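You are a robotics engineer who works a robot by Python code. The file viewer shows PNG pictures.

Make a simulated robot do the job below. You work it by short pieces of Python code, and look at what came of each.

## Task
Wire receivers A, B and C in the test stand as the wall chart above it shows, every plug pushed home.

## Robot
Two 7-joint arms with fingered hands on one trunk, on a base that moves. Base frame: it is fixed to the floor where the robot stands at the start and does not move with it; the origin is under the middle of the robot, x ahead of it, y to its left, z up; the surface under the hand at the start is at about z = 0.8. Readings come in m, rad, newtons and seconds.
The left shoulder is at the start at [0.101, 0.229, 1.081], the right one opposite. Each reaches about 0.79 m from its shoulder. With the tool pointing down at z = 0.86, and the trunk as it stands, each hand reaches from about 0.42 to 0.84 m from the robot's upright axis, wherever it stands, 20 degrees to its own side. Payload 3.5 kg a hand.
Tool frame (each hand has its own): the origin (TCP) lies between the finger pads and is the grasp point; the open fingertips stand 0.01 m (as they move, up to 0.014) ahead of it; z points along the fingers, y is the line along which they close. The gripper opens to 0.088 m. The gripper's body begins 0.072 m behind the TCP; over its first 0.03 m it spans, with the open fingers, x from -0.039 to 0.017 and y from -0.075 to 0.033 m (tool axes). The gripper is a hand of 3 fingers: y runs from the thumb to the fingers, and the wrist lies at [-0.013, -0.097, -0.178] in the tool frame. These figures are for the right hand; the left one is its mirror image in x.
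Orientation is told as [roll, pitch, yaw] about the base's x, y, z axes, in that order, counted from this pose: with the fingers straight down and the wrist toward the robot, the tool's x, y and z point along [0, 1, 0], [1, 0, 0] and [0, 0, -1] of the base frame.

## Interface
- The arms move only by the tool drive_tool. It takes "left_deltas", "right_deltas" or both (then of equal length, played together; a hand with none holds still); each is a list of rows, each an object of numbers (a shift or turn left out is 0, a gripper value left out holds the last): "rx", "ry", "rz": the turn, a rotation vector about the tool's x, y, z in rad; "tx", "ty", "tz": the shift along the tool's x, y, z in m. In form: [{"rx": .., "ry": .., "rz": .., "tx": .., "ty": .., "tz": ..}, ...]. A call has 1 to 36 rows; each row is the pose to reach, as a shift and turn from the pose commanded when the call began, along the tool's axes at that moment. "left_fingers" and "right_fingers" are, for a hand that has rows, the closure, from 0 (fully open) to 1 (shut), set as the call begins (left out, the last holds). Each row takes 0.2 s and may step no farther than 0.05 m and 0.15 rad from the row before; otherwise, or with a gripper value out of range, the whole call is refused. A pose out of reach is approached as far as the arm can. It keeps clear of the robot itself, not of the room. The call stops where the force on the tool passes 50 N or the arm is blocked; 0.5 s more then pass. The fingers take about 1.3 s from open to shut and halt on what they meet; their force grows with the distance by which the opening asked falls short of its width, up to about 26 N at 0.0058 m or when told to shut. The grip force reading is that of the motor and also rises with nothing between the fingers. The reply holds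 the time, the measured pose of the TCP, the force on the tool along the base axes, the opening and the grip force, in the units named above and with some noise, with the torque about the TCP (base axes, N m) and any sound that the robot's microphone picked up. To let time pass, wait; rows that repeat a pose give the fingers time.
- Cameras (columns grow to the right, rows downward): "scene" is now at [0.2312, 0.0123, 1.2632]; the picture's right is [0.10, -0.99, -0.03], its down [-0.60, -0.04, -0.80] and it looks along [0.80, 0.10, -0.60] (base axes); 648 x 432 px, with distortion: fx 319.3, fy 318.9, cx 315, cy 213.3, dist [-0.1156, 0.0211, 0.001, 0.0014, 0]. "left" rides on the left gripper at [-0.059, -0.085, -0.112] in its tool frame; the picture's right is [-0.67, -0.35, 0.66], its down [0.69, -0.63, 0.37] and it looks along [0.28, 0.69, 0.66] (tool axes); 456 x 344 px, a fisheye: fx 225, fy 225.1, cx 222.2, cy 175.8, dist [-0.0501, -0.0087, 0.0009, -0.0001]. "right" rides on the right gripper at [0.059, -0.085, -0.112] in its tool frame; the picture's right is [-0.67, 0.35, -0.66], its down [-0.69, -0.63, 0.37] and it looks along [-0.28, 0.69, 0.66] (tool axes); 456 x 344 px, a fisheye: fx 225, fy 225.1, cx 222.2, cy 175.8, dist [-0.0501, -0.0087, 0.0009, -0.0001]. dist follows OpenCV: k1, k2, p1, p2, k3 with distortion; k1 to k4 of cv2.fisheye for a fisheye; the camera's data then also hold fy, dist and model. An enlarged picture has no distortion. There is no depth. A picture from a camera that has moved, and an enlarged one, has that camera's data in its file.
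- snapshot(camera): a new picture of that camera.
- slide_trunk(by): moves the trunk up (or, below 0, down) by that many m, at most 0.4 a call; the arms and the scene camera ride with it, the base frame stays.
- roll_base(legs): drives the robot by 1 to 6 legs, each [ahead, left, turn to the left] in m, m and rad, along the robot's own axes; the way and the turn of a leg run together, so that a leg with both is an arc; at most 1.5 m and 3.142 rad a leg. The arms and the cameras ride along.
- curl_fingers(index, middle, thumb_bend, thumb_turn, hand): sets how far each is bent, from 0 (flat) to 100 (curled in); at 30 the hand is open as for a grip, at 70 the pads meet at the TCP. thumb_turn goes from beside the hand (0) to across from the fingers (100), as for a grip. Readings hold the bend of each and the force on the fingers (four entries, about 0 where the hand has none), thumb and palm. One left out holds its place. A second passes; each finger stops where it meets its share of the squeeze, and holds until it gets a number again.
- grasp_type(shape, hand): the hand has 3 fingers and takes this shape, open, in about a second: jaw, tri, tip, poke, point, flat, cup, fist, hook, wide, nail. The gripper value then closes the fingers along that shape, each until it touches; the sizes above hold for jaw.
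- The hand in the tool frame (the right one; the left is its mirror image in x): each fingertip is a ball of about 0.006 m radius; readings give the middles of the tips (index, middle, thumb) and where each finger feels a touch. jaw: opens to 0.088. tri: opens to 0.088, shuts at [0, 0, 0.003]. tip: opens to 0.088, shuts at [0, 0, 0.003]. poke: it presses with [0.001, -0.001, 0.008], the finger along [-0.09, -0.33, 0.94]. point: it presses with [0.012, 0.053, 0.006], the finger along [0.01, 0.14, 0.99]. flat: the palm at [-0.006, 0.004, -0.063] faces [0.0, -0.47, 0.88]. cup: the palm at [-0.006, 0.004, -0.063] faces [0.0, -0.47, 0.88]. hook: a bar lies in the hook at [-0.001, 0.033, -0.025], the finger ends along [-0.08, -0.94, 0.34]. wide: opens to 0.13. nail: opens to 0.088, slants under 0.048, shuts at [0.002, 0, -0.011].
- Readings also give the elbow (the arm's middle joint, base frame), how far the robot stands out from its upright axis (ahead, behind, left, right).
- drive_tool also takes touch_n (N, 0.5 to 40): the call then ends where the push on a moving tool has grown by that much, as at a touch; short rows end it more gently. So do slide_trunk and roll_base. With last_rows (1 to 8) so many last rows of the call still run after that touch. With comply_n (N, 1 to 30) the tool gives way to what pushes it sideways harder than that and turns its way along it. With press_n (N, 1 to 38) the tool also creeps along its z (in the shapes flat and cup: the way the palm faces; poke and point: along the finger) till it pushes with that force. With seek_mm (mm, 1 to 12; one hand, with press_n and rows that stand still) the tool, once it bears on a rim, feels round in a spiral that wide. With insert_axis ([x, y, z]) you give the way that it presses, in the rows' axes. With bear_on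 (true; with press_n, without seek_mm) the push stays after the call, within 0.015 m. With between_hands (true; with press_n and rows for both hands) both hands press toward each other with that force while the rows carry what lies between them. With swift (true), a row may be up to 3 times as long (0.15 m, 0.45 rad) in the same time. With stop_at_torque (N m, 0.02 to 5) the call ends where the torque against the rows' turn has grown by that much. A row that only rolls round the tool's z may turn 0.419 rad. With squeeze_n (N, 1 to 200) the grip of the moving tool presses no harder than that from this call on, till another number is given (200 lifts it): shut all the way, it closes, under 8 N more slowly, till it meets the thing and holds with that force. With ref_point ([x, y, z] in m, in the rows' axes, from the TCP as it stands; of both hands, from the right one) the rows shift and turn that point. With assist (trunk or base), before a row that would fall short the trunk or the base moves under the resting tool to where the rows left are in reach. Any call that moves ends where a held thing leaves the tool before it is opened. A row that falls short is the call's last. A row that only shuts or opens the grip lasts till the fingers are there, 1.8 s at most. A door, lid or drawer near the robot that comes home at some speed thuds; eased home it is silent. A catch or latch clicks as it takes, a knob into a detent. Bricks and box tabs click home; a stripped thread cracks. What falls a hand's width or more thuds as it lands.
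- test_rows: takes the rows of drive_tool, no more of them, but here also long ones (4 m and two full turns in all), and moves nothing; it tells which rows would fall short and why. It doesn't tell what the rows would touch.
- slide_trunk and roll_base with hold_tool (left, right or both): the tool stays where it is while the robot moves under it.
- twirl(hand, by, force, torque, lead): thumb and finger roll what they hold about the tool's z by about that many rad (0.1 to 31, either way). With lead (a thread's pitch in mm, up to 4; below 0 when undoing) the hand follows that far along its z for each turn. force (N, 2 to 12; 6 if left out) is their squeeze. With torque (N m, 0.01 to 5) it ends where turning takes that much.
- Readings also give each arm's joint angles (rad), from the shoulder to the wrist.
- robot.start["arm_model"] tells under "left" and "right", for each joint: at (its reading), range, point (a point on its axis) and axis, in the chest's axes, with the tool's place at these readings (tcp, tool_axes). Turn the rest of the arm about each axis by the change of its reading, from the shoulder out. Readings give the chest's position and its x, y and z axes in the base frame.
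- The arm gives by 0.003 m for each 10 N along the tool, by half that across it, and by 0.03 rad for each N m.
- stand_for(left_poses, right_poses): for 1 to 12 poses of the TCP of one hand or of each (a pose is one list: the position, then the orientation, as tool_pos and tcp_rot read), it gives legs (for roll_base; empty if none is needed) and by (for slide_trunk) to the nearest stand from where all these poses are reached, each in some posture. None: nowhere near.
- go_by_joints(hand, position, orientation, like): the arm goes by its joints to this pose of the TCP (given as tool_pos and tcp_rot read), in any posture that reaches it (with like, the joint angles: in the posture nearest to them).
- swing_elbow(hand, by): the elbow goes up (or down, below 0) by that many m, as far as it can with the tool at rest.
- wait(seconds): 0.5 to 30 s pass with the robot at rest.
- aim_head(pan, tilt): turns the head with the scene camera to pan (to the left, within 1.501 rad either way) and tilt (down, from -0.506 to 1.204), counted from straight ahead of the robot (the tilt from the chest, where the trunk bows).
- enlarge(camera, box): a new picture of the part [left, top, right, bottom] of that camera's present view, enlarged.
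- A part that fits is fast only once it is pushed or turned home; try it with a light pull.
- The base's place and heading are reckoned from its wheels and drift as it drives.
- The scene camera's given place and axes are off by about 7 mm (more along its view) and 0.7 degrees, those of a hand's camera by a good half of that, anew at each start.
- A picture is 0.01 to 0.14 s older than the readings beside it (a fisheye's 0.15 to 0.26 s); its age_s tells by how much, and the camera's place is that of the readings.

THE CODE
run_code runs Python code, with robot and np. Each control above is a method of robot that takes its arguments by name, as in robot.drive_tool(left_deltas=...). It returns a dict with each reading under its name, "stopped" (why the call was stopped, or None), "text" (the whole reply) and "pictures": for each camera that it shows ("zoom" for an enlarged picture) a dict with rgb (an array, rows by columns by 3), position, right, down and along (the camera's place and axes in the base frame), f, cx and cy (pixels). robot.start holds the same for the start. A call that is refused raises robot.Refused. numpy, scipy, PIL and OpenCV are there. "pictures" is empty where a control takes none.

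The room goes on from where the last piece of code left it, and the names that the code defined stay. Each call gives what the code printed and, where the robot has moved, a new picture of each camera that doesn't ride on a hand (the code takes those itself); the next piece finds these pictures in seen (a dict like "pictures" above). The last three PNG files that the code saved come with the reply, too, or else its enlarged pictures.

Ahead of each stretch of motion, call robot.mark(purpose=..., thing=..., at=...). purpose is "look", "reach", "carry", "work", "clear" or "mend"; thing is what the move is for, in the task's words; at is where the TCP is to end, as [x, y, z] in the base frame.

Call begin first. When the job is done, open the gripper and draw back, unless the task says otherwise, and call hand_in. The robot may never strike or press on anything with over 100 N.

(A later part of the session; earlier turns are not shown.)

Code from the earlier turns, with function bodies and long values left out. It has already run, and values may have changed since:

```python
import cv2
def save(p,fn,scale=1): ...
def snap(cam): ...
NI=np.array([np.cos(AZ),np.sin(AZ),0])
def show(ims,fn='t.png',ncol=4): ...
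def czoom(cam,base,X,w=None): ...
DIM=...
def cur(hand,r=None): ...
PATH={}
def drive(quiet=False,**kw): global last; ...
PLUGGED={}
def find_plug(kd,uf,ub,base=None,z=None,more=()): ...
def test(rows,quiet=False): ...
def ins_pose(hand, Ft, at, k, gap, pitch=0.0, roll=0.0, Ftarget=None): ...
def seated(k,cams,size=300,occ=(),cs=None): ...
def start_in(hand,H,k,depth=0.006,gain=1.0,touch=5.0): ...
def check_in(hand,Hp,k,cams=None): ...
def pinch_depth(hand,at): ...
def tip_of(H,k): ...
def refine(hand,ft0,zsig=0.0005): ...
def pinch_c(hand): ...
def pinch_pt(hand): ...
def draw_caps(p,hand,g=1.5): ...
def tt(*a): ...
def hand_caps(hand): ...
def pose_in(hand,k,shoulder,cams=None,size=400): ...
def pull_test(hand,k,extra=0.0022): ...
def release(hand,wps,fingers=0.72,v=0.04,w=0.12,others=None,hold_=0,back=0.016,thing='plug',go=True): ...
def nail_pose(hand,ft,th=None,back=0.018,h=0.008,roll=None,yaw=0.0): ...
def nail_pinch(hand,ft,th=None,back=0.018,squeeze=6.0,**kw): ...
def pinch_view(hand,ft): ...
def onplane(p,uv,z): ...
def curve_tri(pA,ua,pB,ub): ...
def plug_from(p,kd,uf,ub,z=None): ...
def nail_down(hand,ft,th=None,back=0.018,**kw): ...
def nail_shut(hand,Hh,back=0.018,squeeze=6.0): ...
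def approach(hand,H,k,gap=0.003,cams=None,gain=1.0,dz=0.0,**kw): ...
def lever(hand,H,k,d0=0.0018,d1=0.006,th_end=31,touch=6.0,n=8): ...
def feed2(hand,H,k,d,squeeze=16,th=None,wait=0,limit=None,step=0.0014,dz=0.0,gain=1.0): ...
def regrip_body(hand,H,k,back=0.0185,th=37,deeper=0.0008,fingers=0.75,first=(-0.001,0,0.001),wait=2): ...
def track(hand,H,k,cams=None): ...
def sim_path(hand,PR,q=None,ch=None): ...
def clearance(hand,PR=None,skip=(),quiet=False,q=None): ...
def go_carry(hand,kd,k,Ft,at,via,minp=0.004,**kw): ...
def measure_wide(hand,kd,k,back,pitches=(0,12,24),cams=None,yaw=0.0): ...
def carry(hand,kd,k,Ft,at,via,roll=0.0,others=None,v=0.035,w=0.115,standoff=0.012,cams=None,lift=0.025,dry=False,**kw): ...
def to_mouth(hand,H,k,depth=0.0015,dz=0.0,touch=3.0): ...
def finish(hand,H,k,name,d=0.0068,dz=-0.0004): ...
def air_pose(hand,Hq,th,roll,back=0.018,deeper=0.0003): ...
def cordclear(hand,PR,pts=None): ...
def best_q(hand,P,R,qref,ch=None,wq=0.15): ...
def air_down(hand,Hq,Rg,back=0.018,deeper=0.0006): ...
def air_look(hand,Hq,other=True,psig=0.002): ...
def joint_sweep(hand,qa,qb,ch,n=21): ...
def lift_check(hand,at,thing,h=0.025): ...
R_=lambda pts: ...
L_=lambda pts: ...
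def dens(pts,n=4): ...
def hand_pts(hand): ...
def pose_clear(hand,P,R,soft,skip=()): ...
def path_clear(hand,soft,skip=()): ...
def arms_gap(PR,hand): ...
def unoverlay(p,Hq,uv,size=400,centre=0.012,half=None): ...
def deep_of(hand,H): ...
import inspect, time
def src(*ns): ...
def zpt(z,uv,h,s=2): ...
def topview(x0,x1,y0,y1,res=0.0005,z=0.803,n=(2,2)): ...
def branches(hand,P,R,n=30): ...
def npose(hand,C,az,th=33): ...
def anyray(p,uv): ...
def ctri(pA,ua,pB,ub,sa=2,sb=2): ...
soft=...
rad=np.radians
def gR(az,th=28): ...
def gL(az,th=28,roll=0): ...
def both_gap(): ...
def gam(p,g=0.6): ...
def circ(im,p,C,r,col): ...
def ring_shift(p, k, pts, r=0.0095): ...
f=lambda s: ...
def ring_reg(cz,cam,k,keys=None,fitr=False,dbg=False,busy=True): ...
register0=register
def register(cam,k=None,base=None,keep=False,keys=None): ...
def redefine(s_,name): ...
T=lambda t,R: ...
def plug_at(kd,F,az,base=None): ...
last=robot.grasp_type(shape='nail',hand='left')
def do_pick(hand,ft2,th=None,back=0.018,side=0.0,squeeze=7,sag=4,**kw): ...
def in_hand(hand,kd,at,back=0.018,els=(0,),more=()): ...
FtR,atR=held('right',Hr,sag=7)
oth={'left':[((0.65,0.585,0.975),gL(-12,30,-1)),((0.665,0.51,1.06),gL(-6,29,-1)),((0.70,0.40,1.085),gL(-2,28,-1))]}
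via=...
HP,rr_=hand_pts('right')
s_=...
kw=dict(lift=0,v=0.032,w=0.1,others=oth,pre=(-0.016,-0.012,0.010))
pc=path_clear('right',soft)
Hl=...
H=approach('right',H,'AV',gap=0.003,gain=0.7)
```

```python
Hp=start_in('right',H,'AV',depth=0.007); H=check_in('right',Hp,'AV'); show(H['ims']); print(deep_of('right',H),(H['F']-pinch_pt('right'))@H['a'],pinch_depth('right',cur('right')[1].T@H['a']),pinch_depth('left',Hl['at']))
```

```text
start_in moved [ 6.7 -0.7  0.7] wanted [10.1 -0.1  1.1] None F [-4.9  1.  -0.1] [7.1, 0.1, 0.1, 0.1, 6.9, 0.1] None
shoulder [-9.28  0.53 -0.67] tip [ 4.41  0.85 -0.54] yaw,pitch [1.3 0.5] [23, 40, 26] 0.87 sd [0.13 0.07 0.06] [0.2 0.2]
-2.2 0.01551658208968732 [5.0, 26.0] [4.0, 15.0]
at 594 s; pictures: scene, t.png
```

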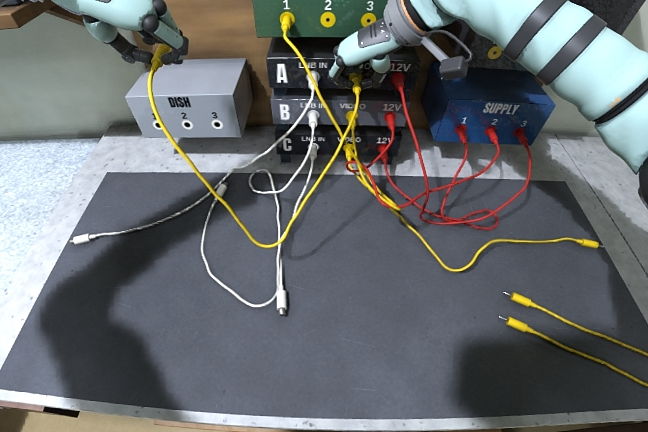

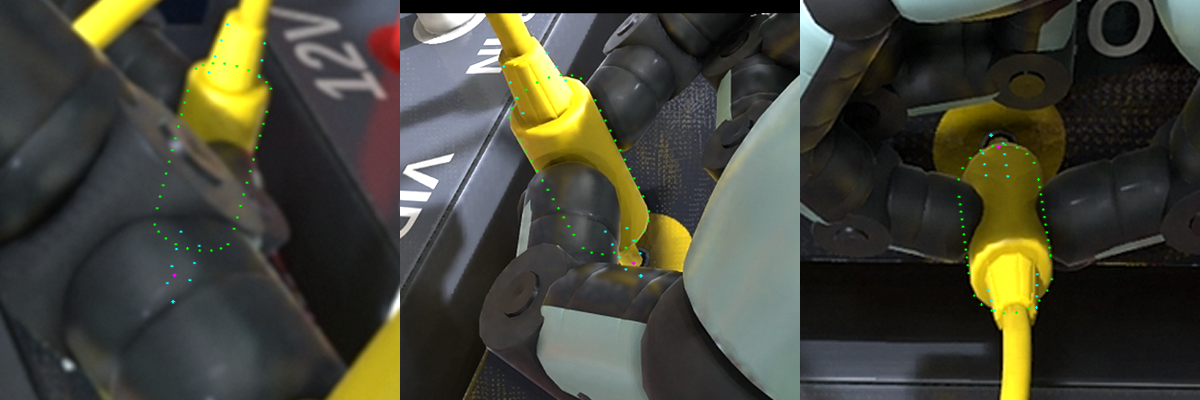

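```python
CAMSEL=['right','scene']
H=feed2('right',H,'AV',0.0065,squeeze=17,wait=1,dz=-0.0013); show(H['ims']); print(deep_of('right',H),last['left_finger forces'],pinch_depth('left',Hl['at']))
```

```text
feed: lat [-0.2  0.8] moved [5.3 1.3 1.1] None F [-9.6  0.5  1. ] [16.7, 0.0, 0.1, 0.0, 16.5, 0.1]  None
shoulder [-6.54  0.57 -0.18] tip [7.15 0.37 0.23] yaw,pitch [-0.8  1.7] [38, 27] 0.88 sd [0.22 0.12 0.09] [0.3 0.3]
  pinch 12.8 behind shoulder; depth angles [45.0, 31.0]
-3.0 [3.2, 0.0, 0.0, 0.0, 3.3, 0.1] [-3.0, 2.0]
at 595 s; pictures: scene, t.png
```

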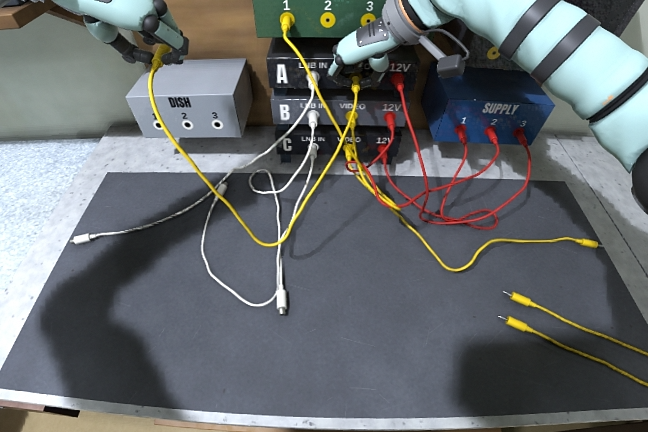

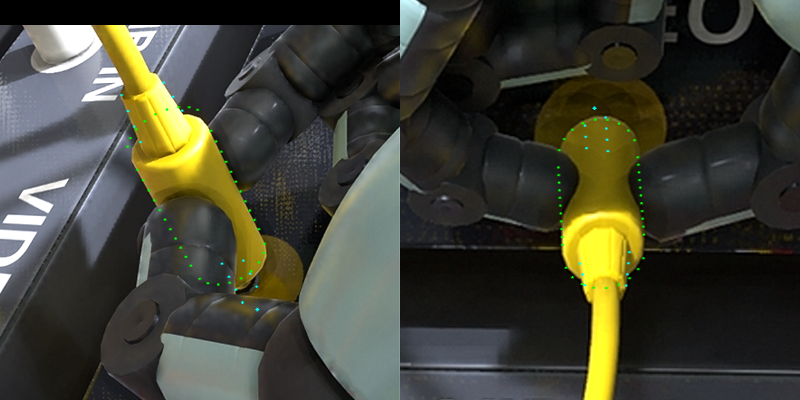

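```python
H=feed2('right',H,'AV',0.0092,squeeze=22,th=32,limit=13,dz=-0.0032); show(H['ims']); print(deep_of('right',H),last['left_finger forces'],pinch_depth('left',Hl['at']))
```

```text
feed: lat [-0.8  0.6] moved [ 6.1 -0.4 -1.4] None F [-15.4   2.    1.5] [23.8, 0.0, 0.1, 0.0, 23.9, 0.0] SNAP snap
shoulder [-0.56  0.56 -0.78] tip [13.13  0.4  -0.65] yaw,pitch [-0.7  0.5] [41, 26] 0.76 sd [0.16 0.11 0.08] [0.3 0.2]
  pinch 12.8 behind shoulder; depth angles [39.0, 22.0]
-2.0 [3.3, 0.0, 0.0, 0.0, 3.3, 0.1] [8.0, 15.0]
at 597 s; pictures: scene, t.png
```

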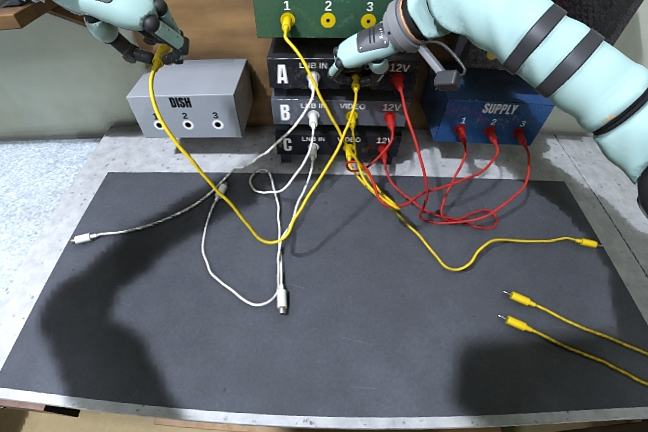

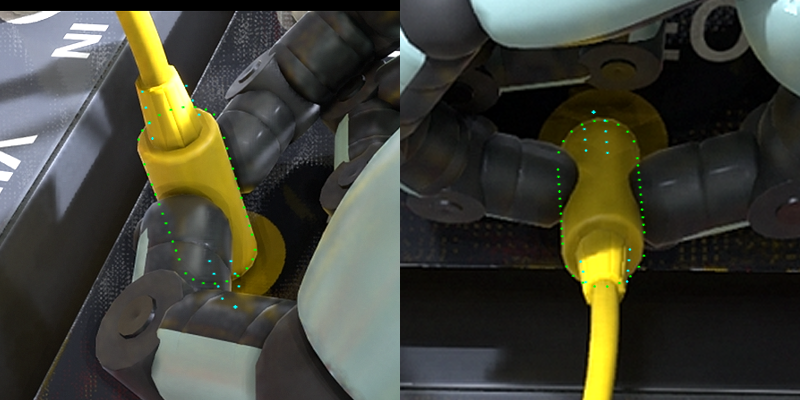

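```python
pull_test('right','AV',extra=0.0018); PLUGGED['AV']='Y1b'; H=pose_in('right','AV',-0.0005); ims=H['ims']
base=snap('scene'); f3=find_plug('Y',(599,245),(583,241),base); Hl=in_hand('left','Y',Hl['at'],0.020,els=(0,8)); show(ims+[cv2.resize(f3['im'],(400,400))]+Hl['ims'],ncol=2)
```

```text
pull: pre 4.5 cmd 8.2 moved [-3.7 -2.   0.7] F [ 1.3 -0.7  0.2] [12.7, 0.1, 0.0, 0.0, 14.6, 0.1] None
shoulder [-0.54 -0.01 -0.62] tip [13.15  0.52 -0.49] yaw,pitch [2.2 0.5] [43, 25] 0.82 sd [0.16 0.11 0.09] [0.3 0.2]
  pinch 16.4 behind shoulder; depth angles [31.0, 33.0]
Y F [ 0.6976 -0.249   0.8063] az -100.6 [57] 0.95
in hand: back 18.0 deep -0.1 az,el [-1.3 12.8] tilt 15 [35] 0.94 [-5.0, 18.0] [3.3, 0.1, 0.0, 0.1, 3.2, 0.1]
at 599 s; pictures: scene, t.png
```

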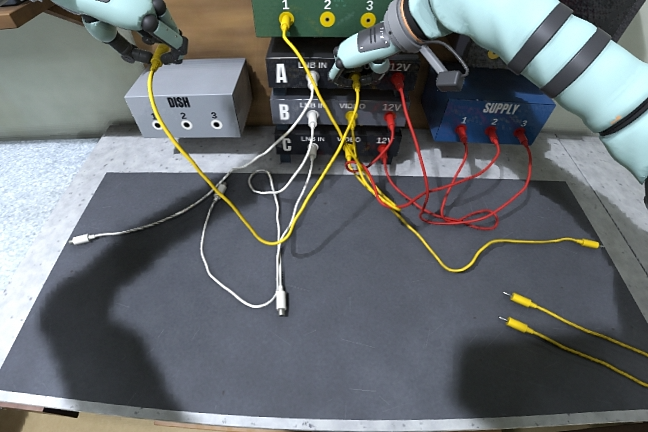

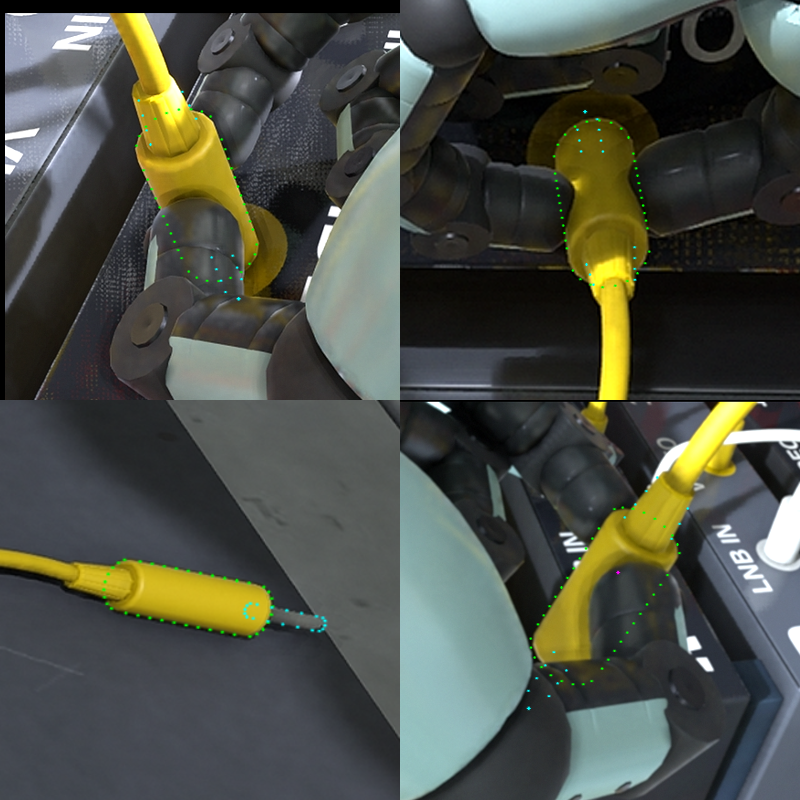

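```python
def fake_at(hand,back,tilt):
    s=-1 if hand=='right' else 1; at=np.array([s*np.cos(rad(tilt)),0,np.sin(rad(tilt))]); return pinch_c(hand)+back*at,at
print(Hl['at'],atR)
FtL,atL=fake_at('left',0.019,21)
Pi,Ri=ins_pose('left',FtL,atL,'S3',DIM['Y']['Lp']+0.012); Pi=Pi+[0,0,-0.003]
Pg3,Rg3=nail_pose('right',f3)
wL=[((0.695,0.33,1.095),gL(0,26,-1)),((0.70,0.24,1.10),gL(2,24,-1)),((0.745,0.185,1.085),Ri),(Pi-NI*0.018+[0,0,0.002],Ri),(Pi,Ri)]
wR=[((0.785,0.16,1.025),gR(2,28)),((0.70,0.06,1.02),gR(-15,26)),((0.66,-0.09,0.96),gR(-55,27)),(Pg3+[-0.008,0.018,0.05],gR(-95,32)),(Pg3+[0,0,0.022],Rg3)]
rows=release('right',wR,v=0.04,w=0.13,others={'left':wL},hold_=2)
test(rows); clearance('right',skip=('AV',)); clearance('left'); print(path_clear('right',soft,skip=('AV',)),path_clear('left',soft),both_gap())
```

```text
[ 0.9646 -0.0105  0.2634] [-0.9015  0.      0.4328]
{'right_deltas': 23, 'left_deltas': 23} every row is in reach
right clear {'table': (0.026, 18, 8), 'panel': (0.019, 0, 8), 'plug': (0.023, 0, (8, 'AR'))} ik err 0.0 q end [ 1.12  1.6  -1.13  2.05  1.11 -1.64  1.54]
left clear {'table': (0.27, 18, 8), 'panel': (0.033, 18, 3), 'plug': (0.064, 18, (2, 'S1'))} ik err 0.0 q end [ 2.16  0.58 -1.41  0.95 -1.37  1.22  1.93]
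{'panel': 17, 'mat': 22, 'plug': 18, 'S1': 25, 'R2': 112, 'W1': 33, 'R1': 81, 'AR': 23} {'panel': 32, 'mat': 266, 'plug': 60, 'S1': 44, 'R2': 195, 'W1': 87, 'R1': 261, 'AR': 81} 0.13468562847331117
at 599 s; pictures: scene
```

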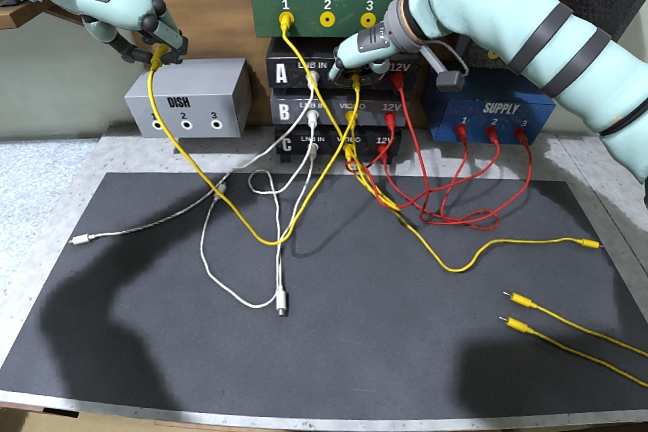

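```python
robot.mark(purpose='carry',thing='yellow plug for SELECTOR 3',at=Pi.tolist())
r=drive(**rows,right_fingers=0.75); print(r['left_fingertips'],r['left_finger forces'])
CAMSEL=['left','scene']
H=measure_wide('left','Y','S3',0.019,pitches=(4,12,22)); show(H['ims']); print(deep_of('left',H),register('left','S3').info)
```

```text
t=604.9 stopped=None
 L P[0.8153, 0.1762, 1.0647] rot[0.371, -0.001, -1.518] F[0.0, 0.1, -0.4] w=0.0063 g=3.3 q[2.2, 0.61, -1.46, 1.0, -1.32, 1.2, 1.95] el[0.54, 0.46, 1.18]
 R P[0.6991, -0.2388, 0.8209] rot[-0.579, -0.032, -0.182] F[0.0, 0.6, 0.2] w=0.0221 g=0.1 q[1.24, 1.64, -1.27, 2.08, 1.13, -1.62, 1.57] el[0.41, -0.31, 1.08]
 left_mean force: [-0.29, -0.22, -0.06] | left_touch: [[-0.0042, 0.0037, -0.0096], -, [-0.0018, -0.0086, -0.0101]] | right_mean force: [0.08, 0.15, 0.05] | left joints allow a turn about the tool's z of: [0.349, -0.524] | right joints allow a turn about the tool's z of: [0.873, -5.236]
[[-0.0024, 0.0077, -0.0097], [0.007, -0.0024, -0.0449], [-0.0014, -0.0114, -0.0111]] [3.7, 0.0, 0.0, 0.0, 3.8, 0.1]
shoulder [-24.76  -0.84   0.25] tip [-11.28  -1.75   2.52] yaw,pitch [-3.9  9.5] [33, 26] 0.98 sd [0.15 0.06 0.08] [0.3 0.4]
  back 19.5 depth angles [7.0, 21.0]
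-1.1 left[S2 MI] d=[ 0.3 -0.3  0.8] res=0.1 rings {'S3': 0, 'S2': 48, 'AV': 34, 'AR': 34} shift [-0.5 -0.1  0.3] r-0.02
at 605 s; pictures: scene, t.png
```

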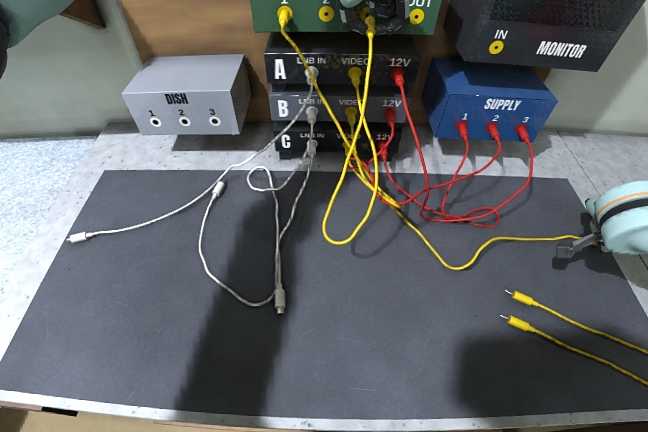

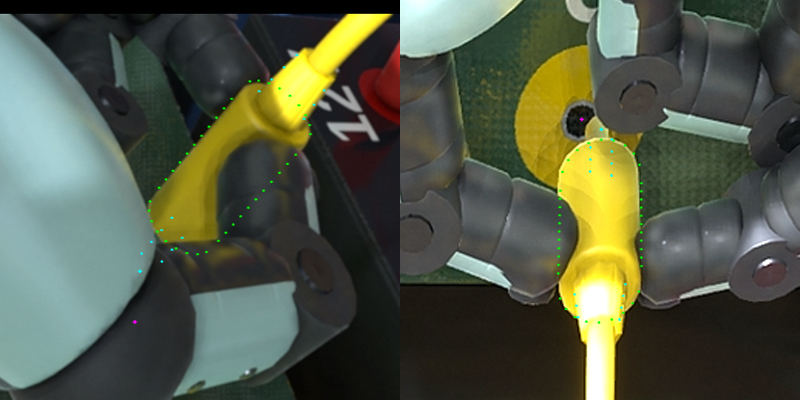

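```python
H=approach('left',H,'S3',gap=0.003,gain=0.4); show(H['ims']); print(deep_of('left',H))
```

```text
approach err [ 0.7 -0.2 -0.6] None [ 2.2   0.55 -1.46  0.84 -1.29  1.29  1.88] [3.7, 0.0, 0.0, 0.1, 3.9, 0.1]
shoulder [-15.38   0.35  -2.25] tip [-1.82 -0.37 -0.45] yaw,pitch [-3.   7.6] [32, 22] 0.98 sd [0.15 0.06 0.09] [0.2 0.4]
  back 19.9 depth angles [23.0, 20.0]
-2.1
at 606 s; pictures: scene, t.png
```

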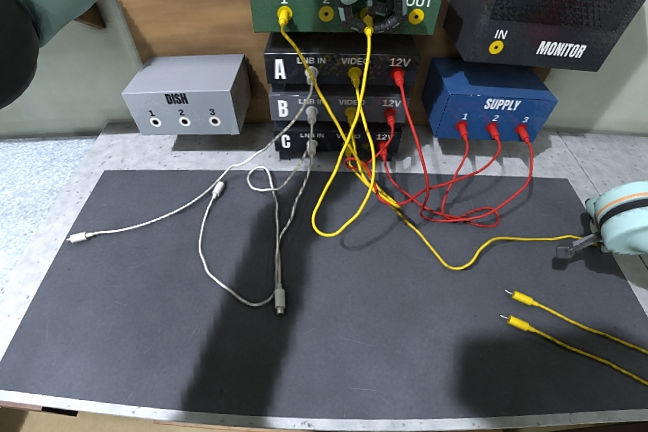

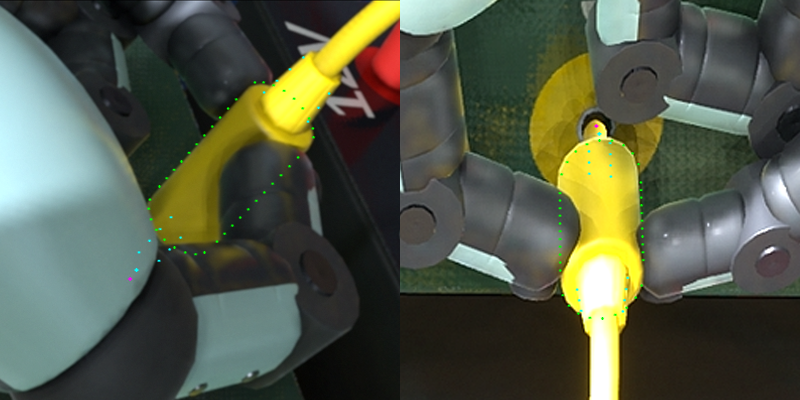

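```python
H=to_mouth('left',H,'S3',depth=0.0025,dz=0.0); t=tip_of(H,'S3'); print(t,deep_of('left',H)); ims=H['ims']
if t[0]>0.8 and abs(t[1])<1.2 and abs(t[2])<1.2:
    H=lever('left',H,'S3',d0=max(0.0025,t[0]/1e3+0.0005),d1=0.0075,th_end=27,n=7); ims=ims+H['ims']; print(deep_of('left',H),(H['F']-pinch_pt('left'))@H['a'],pinch_depth('left',cur('left')[1].T@H['a']))
show(ims,ncol=2)
```

```text
mouth moved [ 4.4 -0.   0.2] of [4.3 0.4 0.5] None [-2.2 -0.4 -0.5] [4.2, 0.1, 0.0, 0.0, 3.6, 0.0]
shoulder [-12.06  -0.07  -2.29] tip [ 1.53 -0.66 -0.64] yaw,pitch [-2.5  6.9] [31, 22] 0.91 sd [0.16 0.06 0.08] [0.2 0.3]
  back 19.7 depth angles [17.0, 25.0]
[ 1.5323 -0.656  -0.6442] -2.1
lever err [-0.7 -1.1 -2.7] None [-2.4 -0.3 -1.5] [8.6, 0.1, 0.1, 0.0, 8.6, 0.1] tilt 27
shoulder [-8.24 -0.47 -0.39] tip [ 5.45 -0.58 -0.14] yaw,pitch [-0.4  1. ] [30, 21] 0.92 sd [0.23 0.11 0.09] [0.3 0.3]
-0.2 0.01851983088536623 [33.0, 18.0]
at 611 s; pictures: scene, t.png
```

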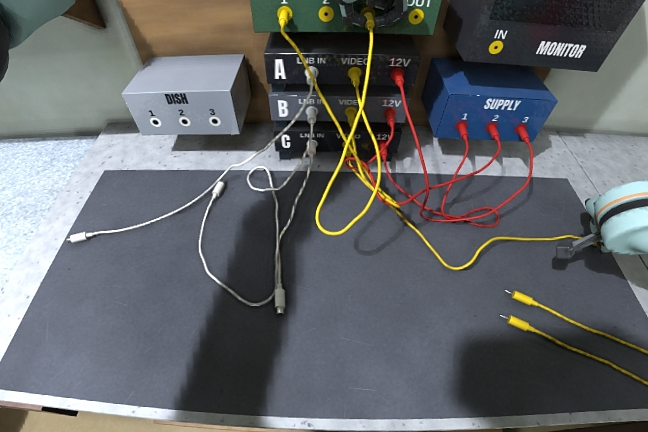

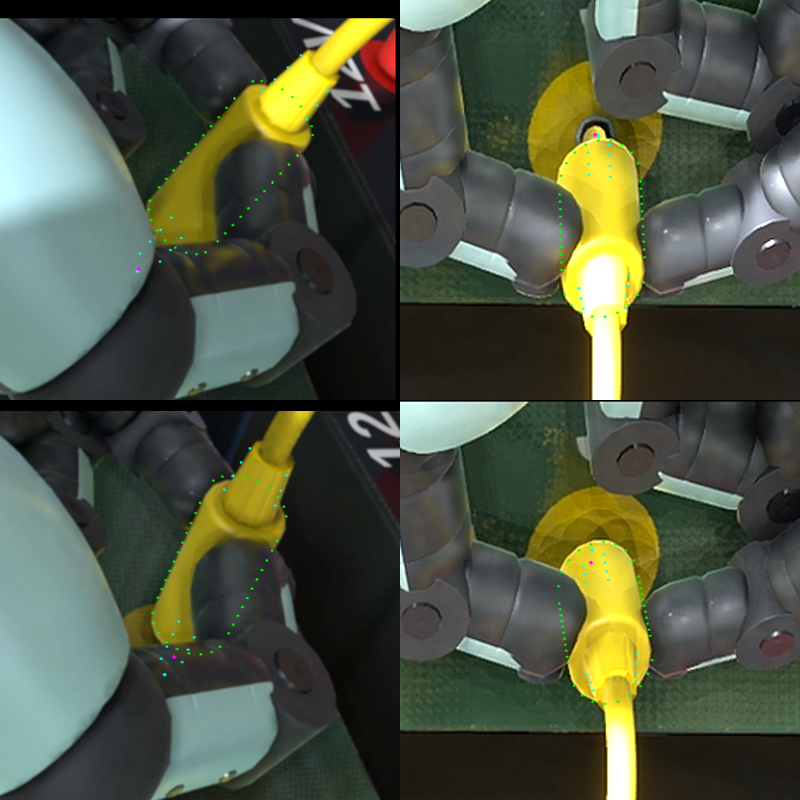

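```python
H=feed2('left',H,'S3',0.0055,squeeze=17,th=29,wait=1,dz=-0.0012); show(H['ims']); print(deep_of('left',H))
```

```text
feed: lat [0.3 0.7] moved [2.8 0.1 1.8] None F [-8.5 -1.3 -1.6] [17.1, 0.0, 0.0, 0.0, 16.7, 0.1]  None
shoulder [-5.83 -0.69 -0.22] tip [ 7.87 -0.57 -0.15] yaw,pitch [0.5 0.3] [34, 19] 0.94 sd [0.26 0.1  0.09] [0.3 0.3]
  pinch 18.2 behind shoulder; depth angles [24.0, 43.0]
-1.6
at 613 s; pictures: scene, t.png
```

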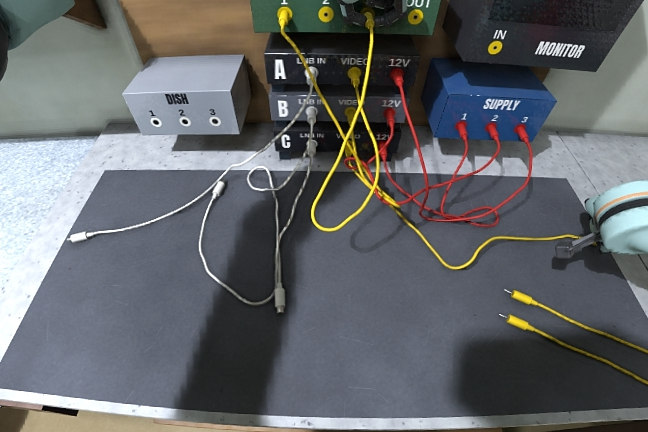

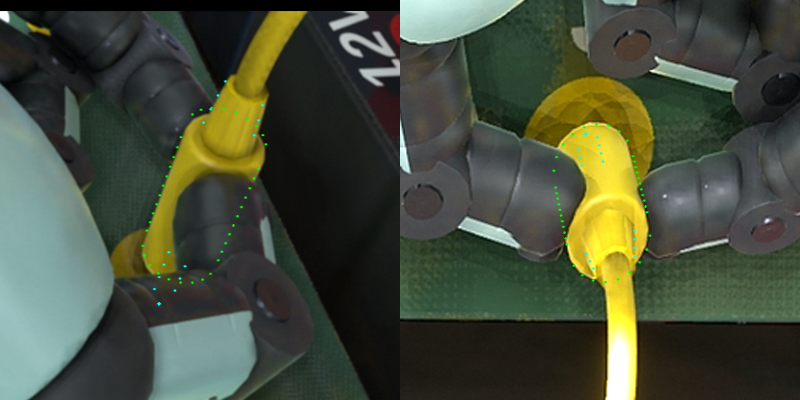

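```python
H=finish('left',H,'S3','Y1a',d=0.009,dz=-0.002); print(deep_of('left',H),'S3' in PLUGGED)
```

```text
feed: lat [0.9 0.3] moved [ 5.7  0.8 -1.3] None F [-15.3  -1.7  -2.2] [24.2, 0.1, 0.0, 0.0, 24.0, 0.1] SNAP snap
shoulder [-1.35 -0.31  0.16] tip [12.35 -0.33  0.12] yaw,pitch [-0.1 -0.2] [31, 21] 0.87 sd [0.27 0.13 0.1 ] [0.4 0.3]
  pinch 16.9 behind shoulder; depth angles [22.0, 18.0]
0.3 False
at 615 s; pictures: scene, t.png
```

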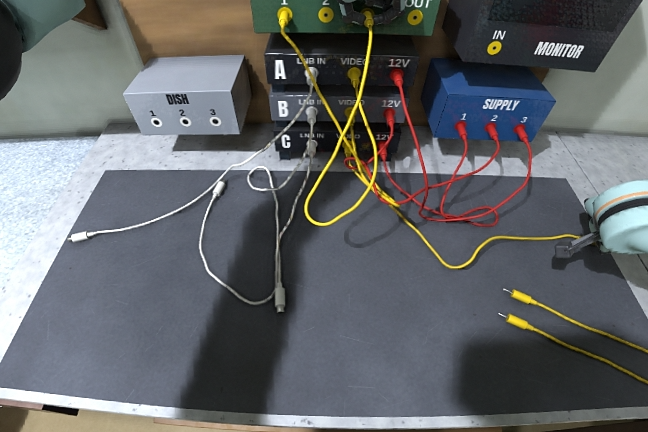

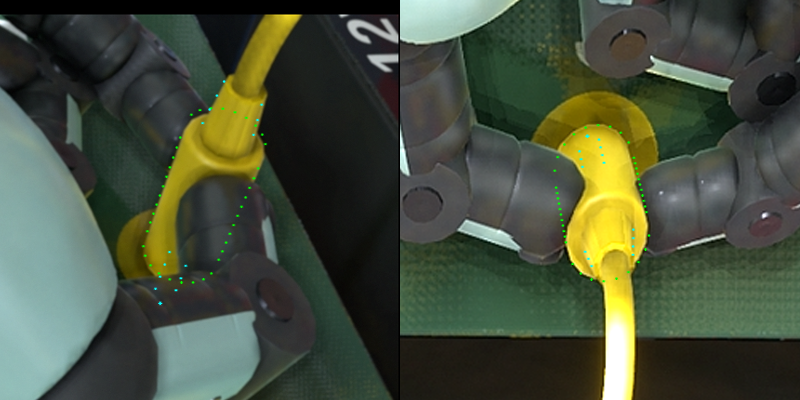

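```python
H=feed2('left',H,'S3',0.0025,squeeze=25,limit=8,dz=0.0,gain=0.5); show(H['ims'])
H=pose_in('left','S3',-0.0005)
```

```text
feed: lat [ 0.3 -0.2] moved [ 2.  -0.2 -0.2] None F [-19.   -0.8  -0.4] [28.0, 0.1, 0.1, 0.1, 26.5, 0.0]  None
shoulder [-1.19 -0.3   0.16] tip [12.51 -0.3   0.21] yaw,pitch [-0.   0.2] [30, 25] 0.84 sd [0.25 0.12 0.09] [0.4 0.3]
  pinch 15.1 behind shoulder; depth angles [35.0, 38.0]
shoulder [-1.93 -0.21  0.33] tip [11.77 -0.22  0.4 ] yaw,pitch [-0.1  0.3] [29, 24] 0.89 sd [0.35 0.12 0.1 ] [0.4 0.3]
  pinch 14.3 behind shoulder; depth angles [35.0, 38.0]
at 616 s; pictures: scene, t.png
```

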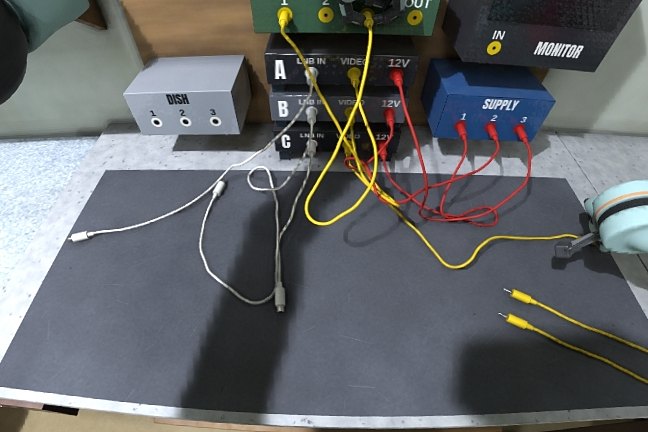

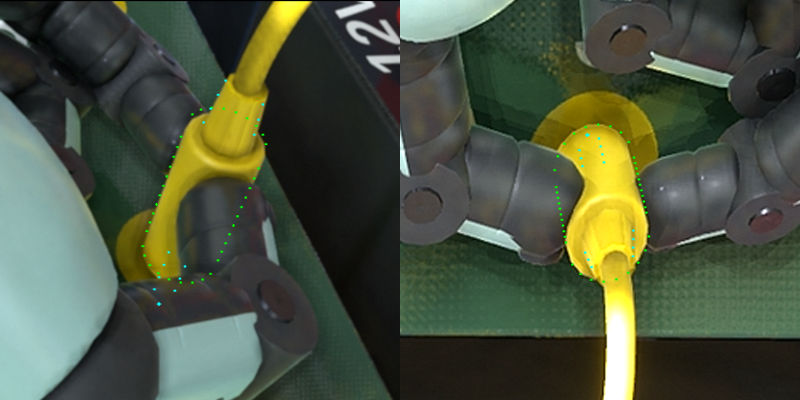

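```python
pull_test('left','S3',extra=0.0018); PLUGGED['S3']='Y1a'; H=pose_in('left','S3',-0.0005); ims=H['ims']
f32,im2=refine('right',f3,0.0004); show(ims+[cv2.resize(i,(400,400)) for i in im2],ncol=2)
v=snap('right'); save(v,'r.png',2); v=snap('left'); save(v,'l.png',2)
```

```text
pull: pre 5.8 cmd 9.9 moved [-1.6 -0.   0.7] F [ 1.4 -2.5  0.4] [22.5, 0.0, 0.0, 0.0, 21.9, 0.0] None
shoulder [-1.79 -0.19  0.02] tip [11.91 -0.34  0.27] yaw,pitch [-0.6  1. ] [33, 22] 0.84 sd [0.3  0.13 0.1 ] [0.4 0.3]
  pinch 15.8 behind shoulder; depth angles [32.0, 26.0]
hand cam: dF [ 0.5 -1.1  1.1] daz -0.1 [57] 0.61
at 618 s; pictures: scene, t.png, r.png, l.png
```

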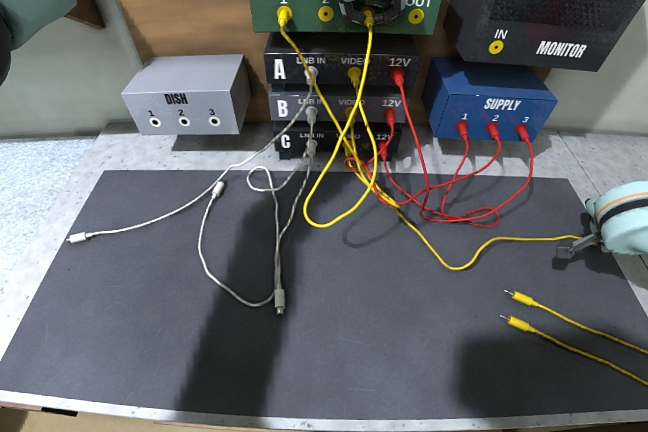

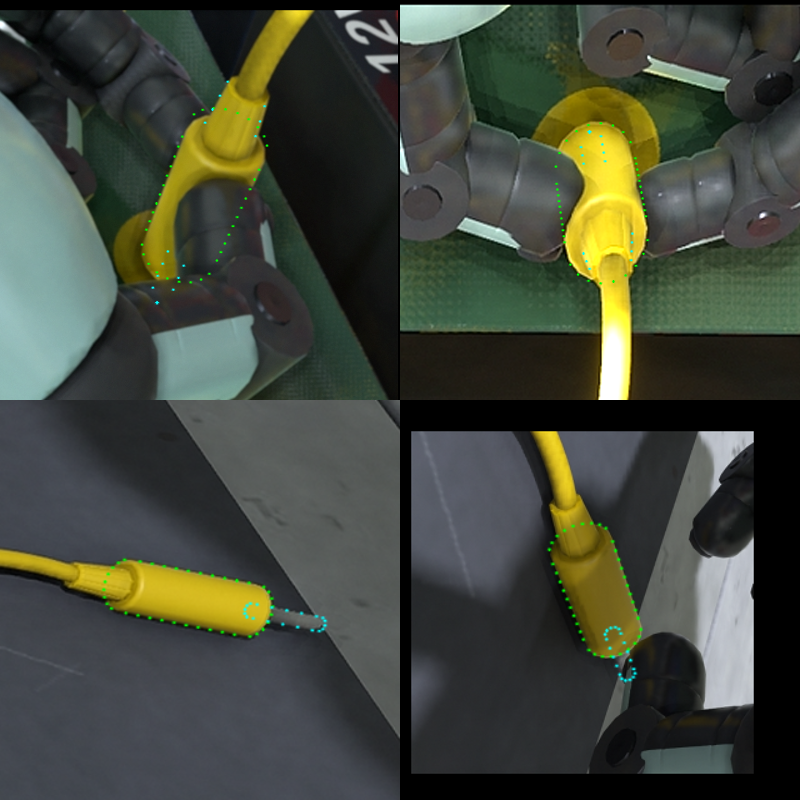

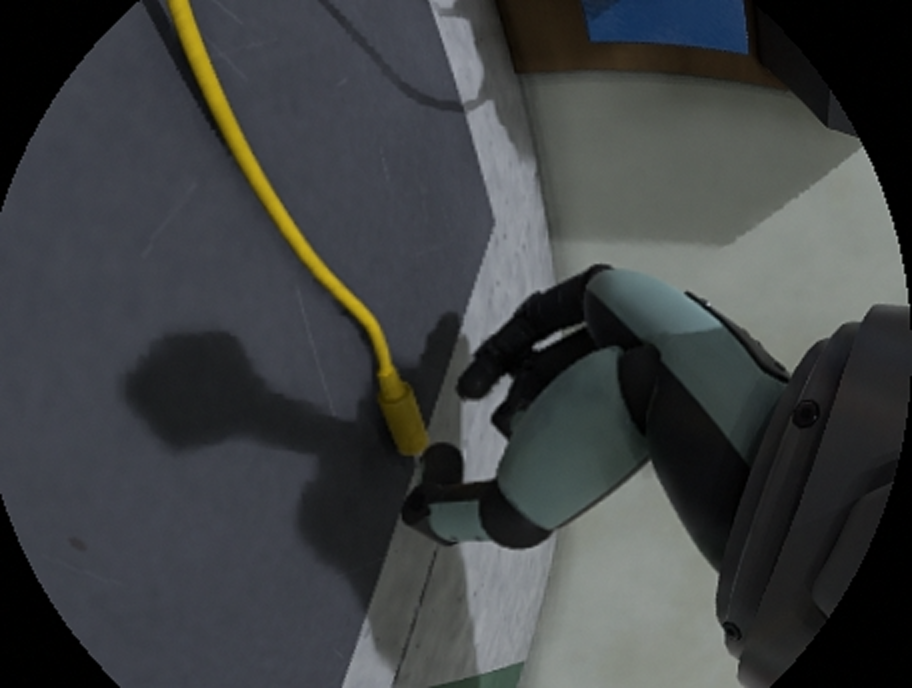

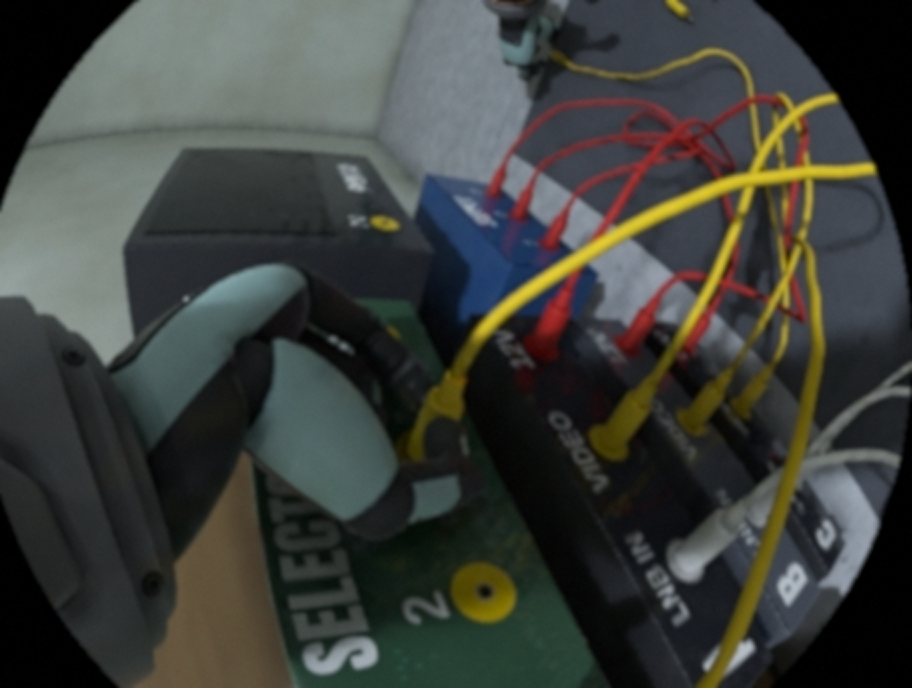

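```python
c2=ring_reg(register0('left','S3'),'left','S3',dbg=True); print(c2.info)
cs0=register('scene','S3'); ims=[cv2.resize(i,(300,300)) for i in c2.ims[:2]]
for q in ('AV','AR','AL','BV','BR'):
    ims+=seated(q,None,cs=[register('left',q),register('scene',q)],size=300)
show(ims,ncol=4)
```

```text
left[S2 MI] d=[-0.6  0.4  0.5] res=0.1 rings {'S3': 5, 'S2': 48, 'AV': 34, 'AR': 34} shift [-1.3  0.3  0.7] r-0.03
AV shoulder [-1.04  0.02  0.23] tip [12.65 -0.31 -0.33] yaw,pitch [-1.4 -2.4] [48, 29] 0.57 sd [0.17 0.11 0.17] [0.3 0.6]
AR shoulder [-1.14 -0.3   0.29] tip [ 8.35 -0.58 -0.15] yaw,pitch [-1.7 -2.7] [46, 32] 0.95 sd [0.14 0.11 0.14] [0.4 0.4]
AL shoulder [-0.96 -0.1   0.17] tip [ 8.04  0.14 -0.13] yaw,pitch [ 1.5 -1.9] [41, 30] 0.94 sd [0.18 0.06 0.19] [0.2 0.8]
BV shoulder [-0.78 -0.01  0.04] tip [12.92 -0.29 -0.07] yaw,pitch [-1.2 -0.4] [48, 33] 0.51 sd [0.13 0.08 0.18] [0.2 0.6]
BR shoulder [-0.02  0.36 -0.2 ] tip [9.48 0.38 0.04] yaw,pitch [0.1 1.4] [48, 40] 0.83 sd [0.12 0.1  0.16] [0.3 0.5]
at 618 s; pictures: t.png
```

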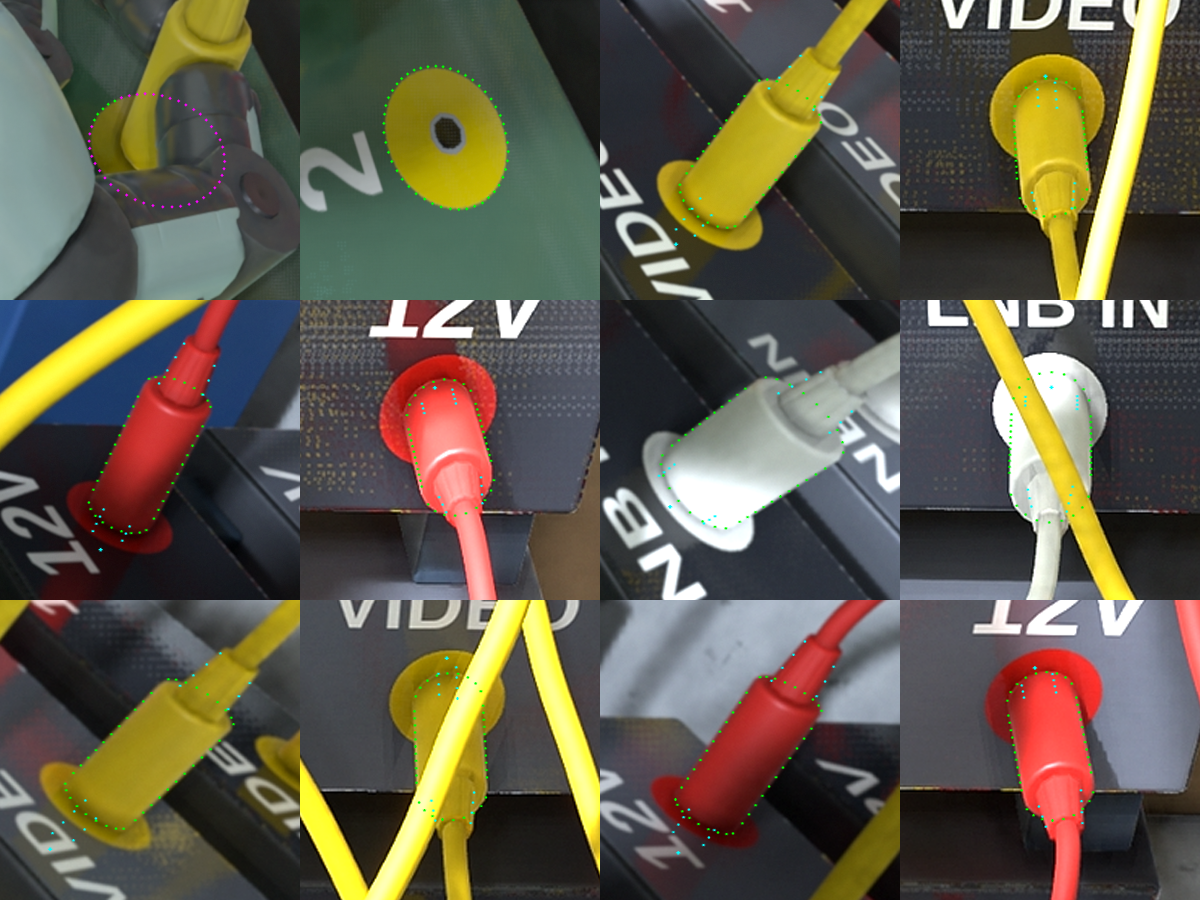

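```python
robot.mark(purpose='reach',thing='yellow plug for SELECTOR 2',at=Pg3.tolist())
FtR,atR,ims=do_pick('right',f32,back=0.0175,squeeze=8,sag=8); show(ims)
if atR is not None:
    lift_check('right',atR,'yellow plug for SELECTOR 2',h=0.022); Hr=in_hand('right','Y',atR,0.018,els=(-6,)); show(ims+Hr['ims'])
```

```text
down None z err -1.9 [0.0, 0.1, 0.1, 0.1, 1.5, 0.1] [None, None, [0.0042, -0.0141, -0.0054]]
plug: back 13.5 left -3.7 daz -0.5 [53] 0.7 ez -1.9
shut None [-3.5  4.3 -0.5] [[0.0028, 0.0077, -0.0108], [-0.0067, -0.0039, -0.0433], [0.0014, -0.0119, -0.0118]] [7.0, 0.0, 0.0, 0.0, 5.4, 0.1] [[0.0039, 0.0043, -0.0087], None, [0.0019, -0.0079, -0.0115]] centre z 0.8064
pinch 18.3 mm behind the shoulder, tilt 25
None [[0.0026, 0.008, -0.0108], [-0.0066, -0.0031, -0.0465], [0.0021, -0.0126, -0.0128]] [3.0, 0.0, 0.0, 0.0, 2.8, 0.0] [[0.0031, 0.0039, -0.0113], None, [0.0021, -0.0082, -0.0107]] [-3.0, 23.0]
in hand: back 18.9 deep -1.1 az,el [-103.    -2.3] tilt 35 [35] 0.8 [-2.0, 21.0] [3.0, 0.0, 0.0, 0.0, 2.8, 0.0]
at 623 s; pictures: scene, t.png
```

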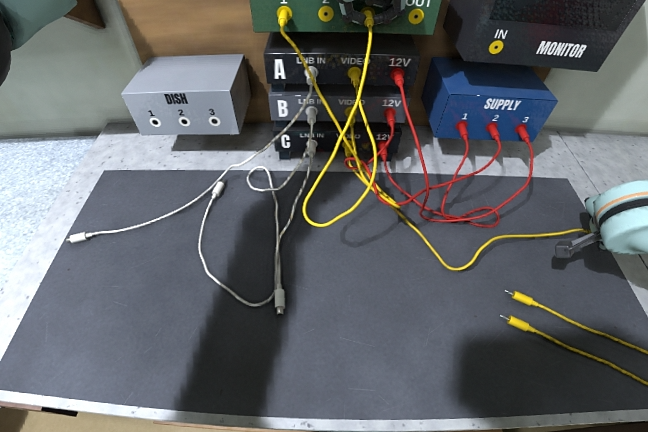

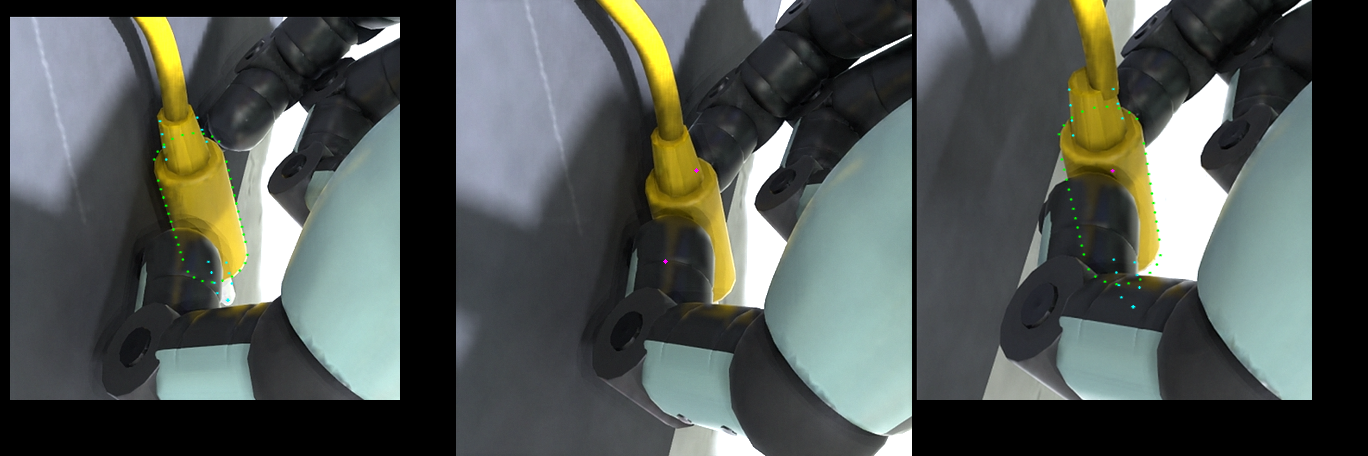

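```python
top=topview(0.48,0.88,0.15,0.70,n=(2,3))
bb=snap('scene'); z1=czoom('scene',bb,np.array([0.775,0.425,0.807]),45); save(z1,'z1.png',1)
```

```text
at 623 s; pictures: top.png, z1.png
```

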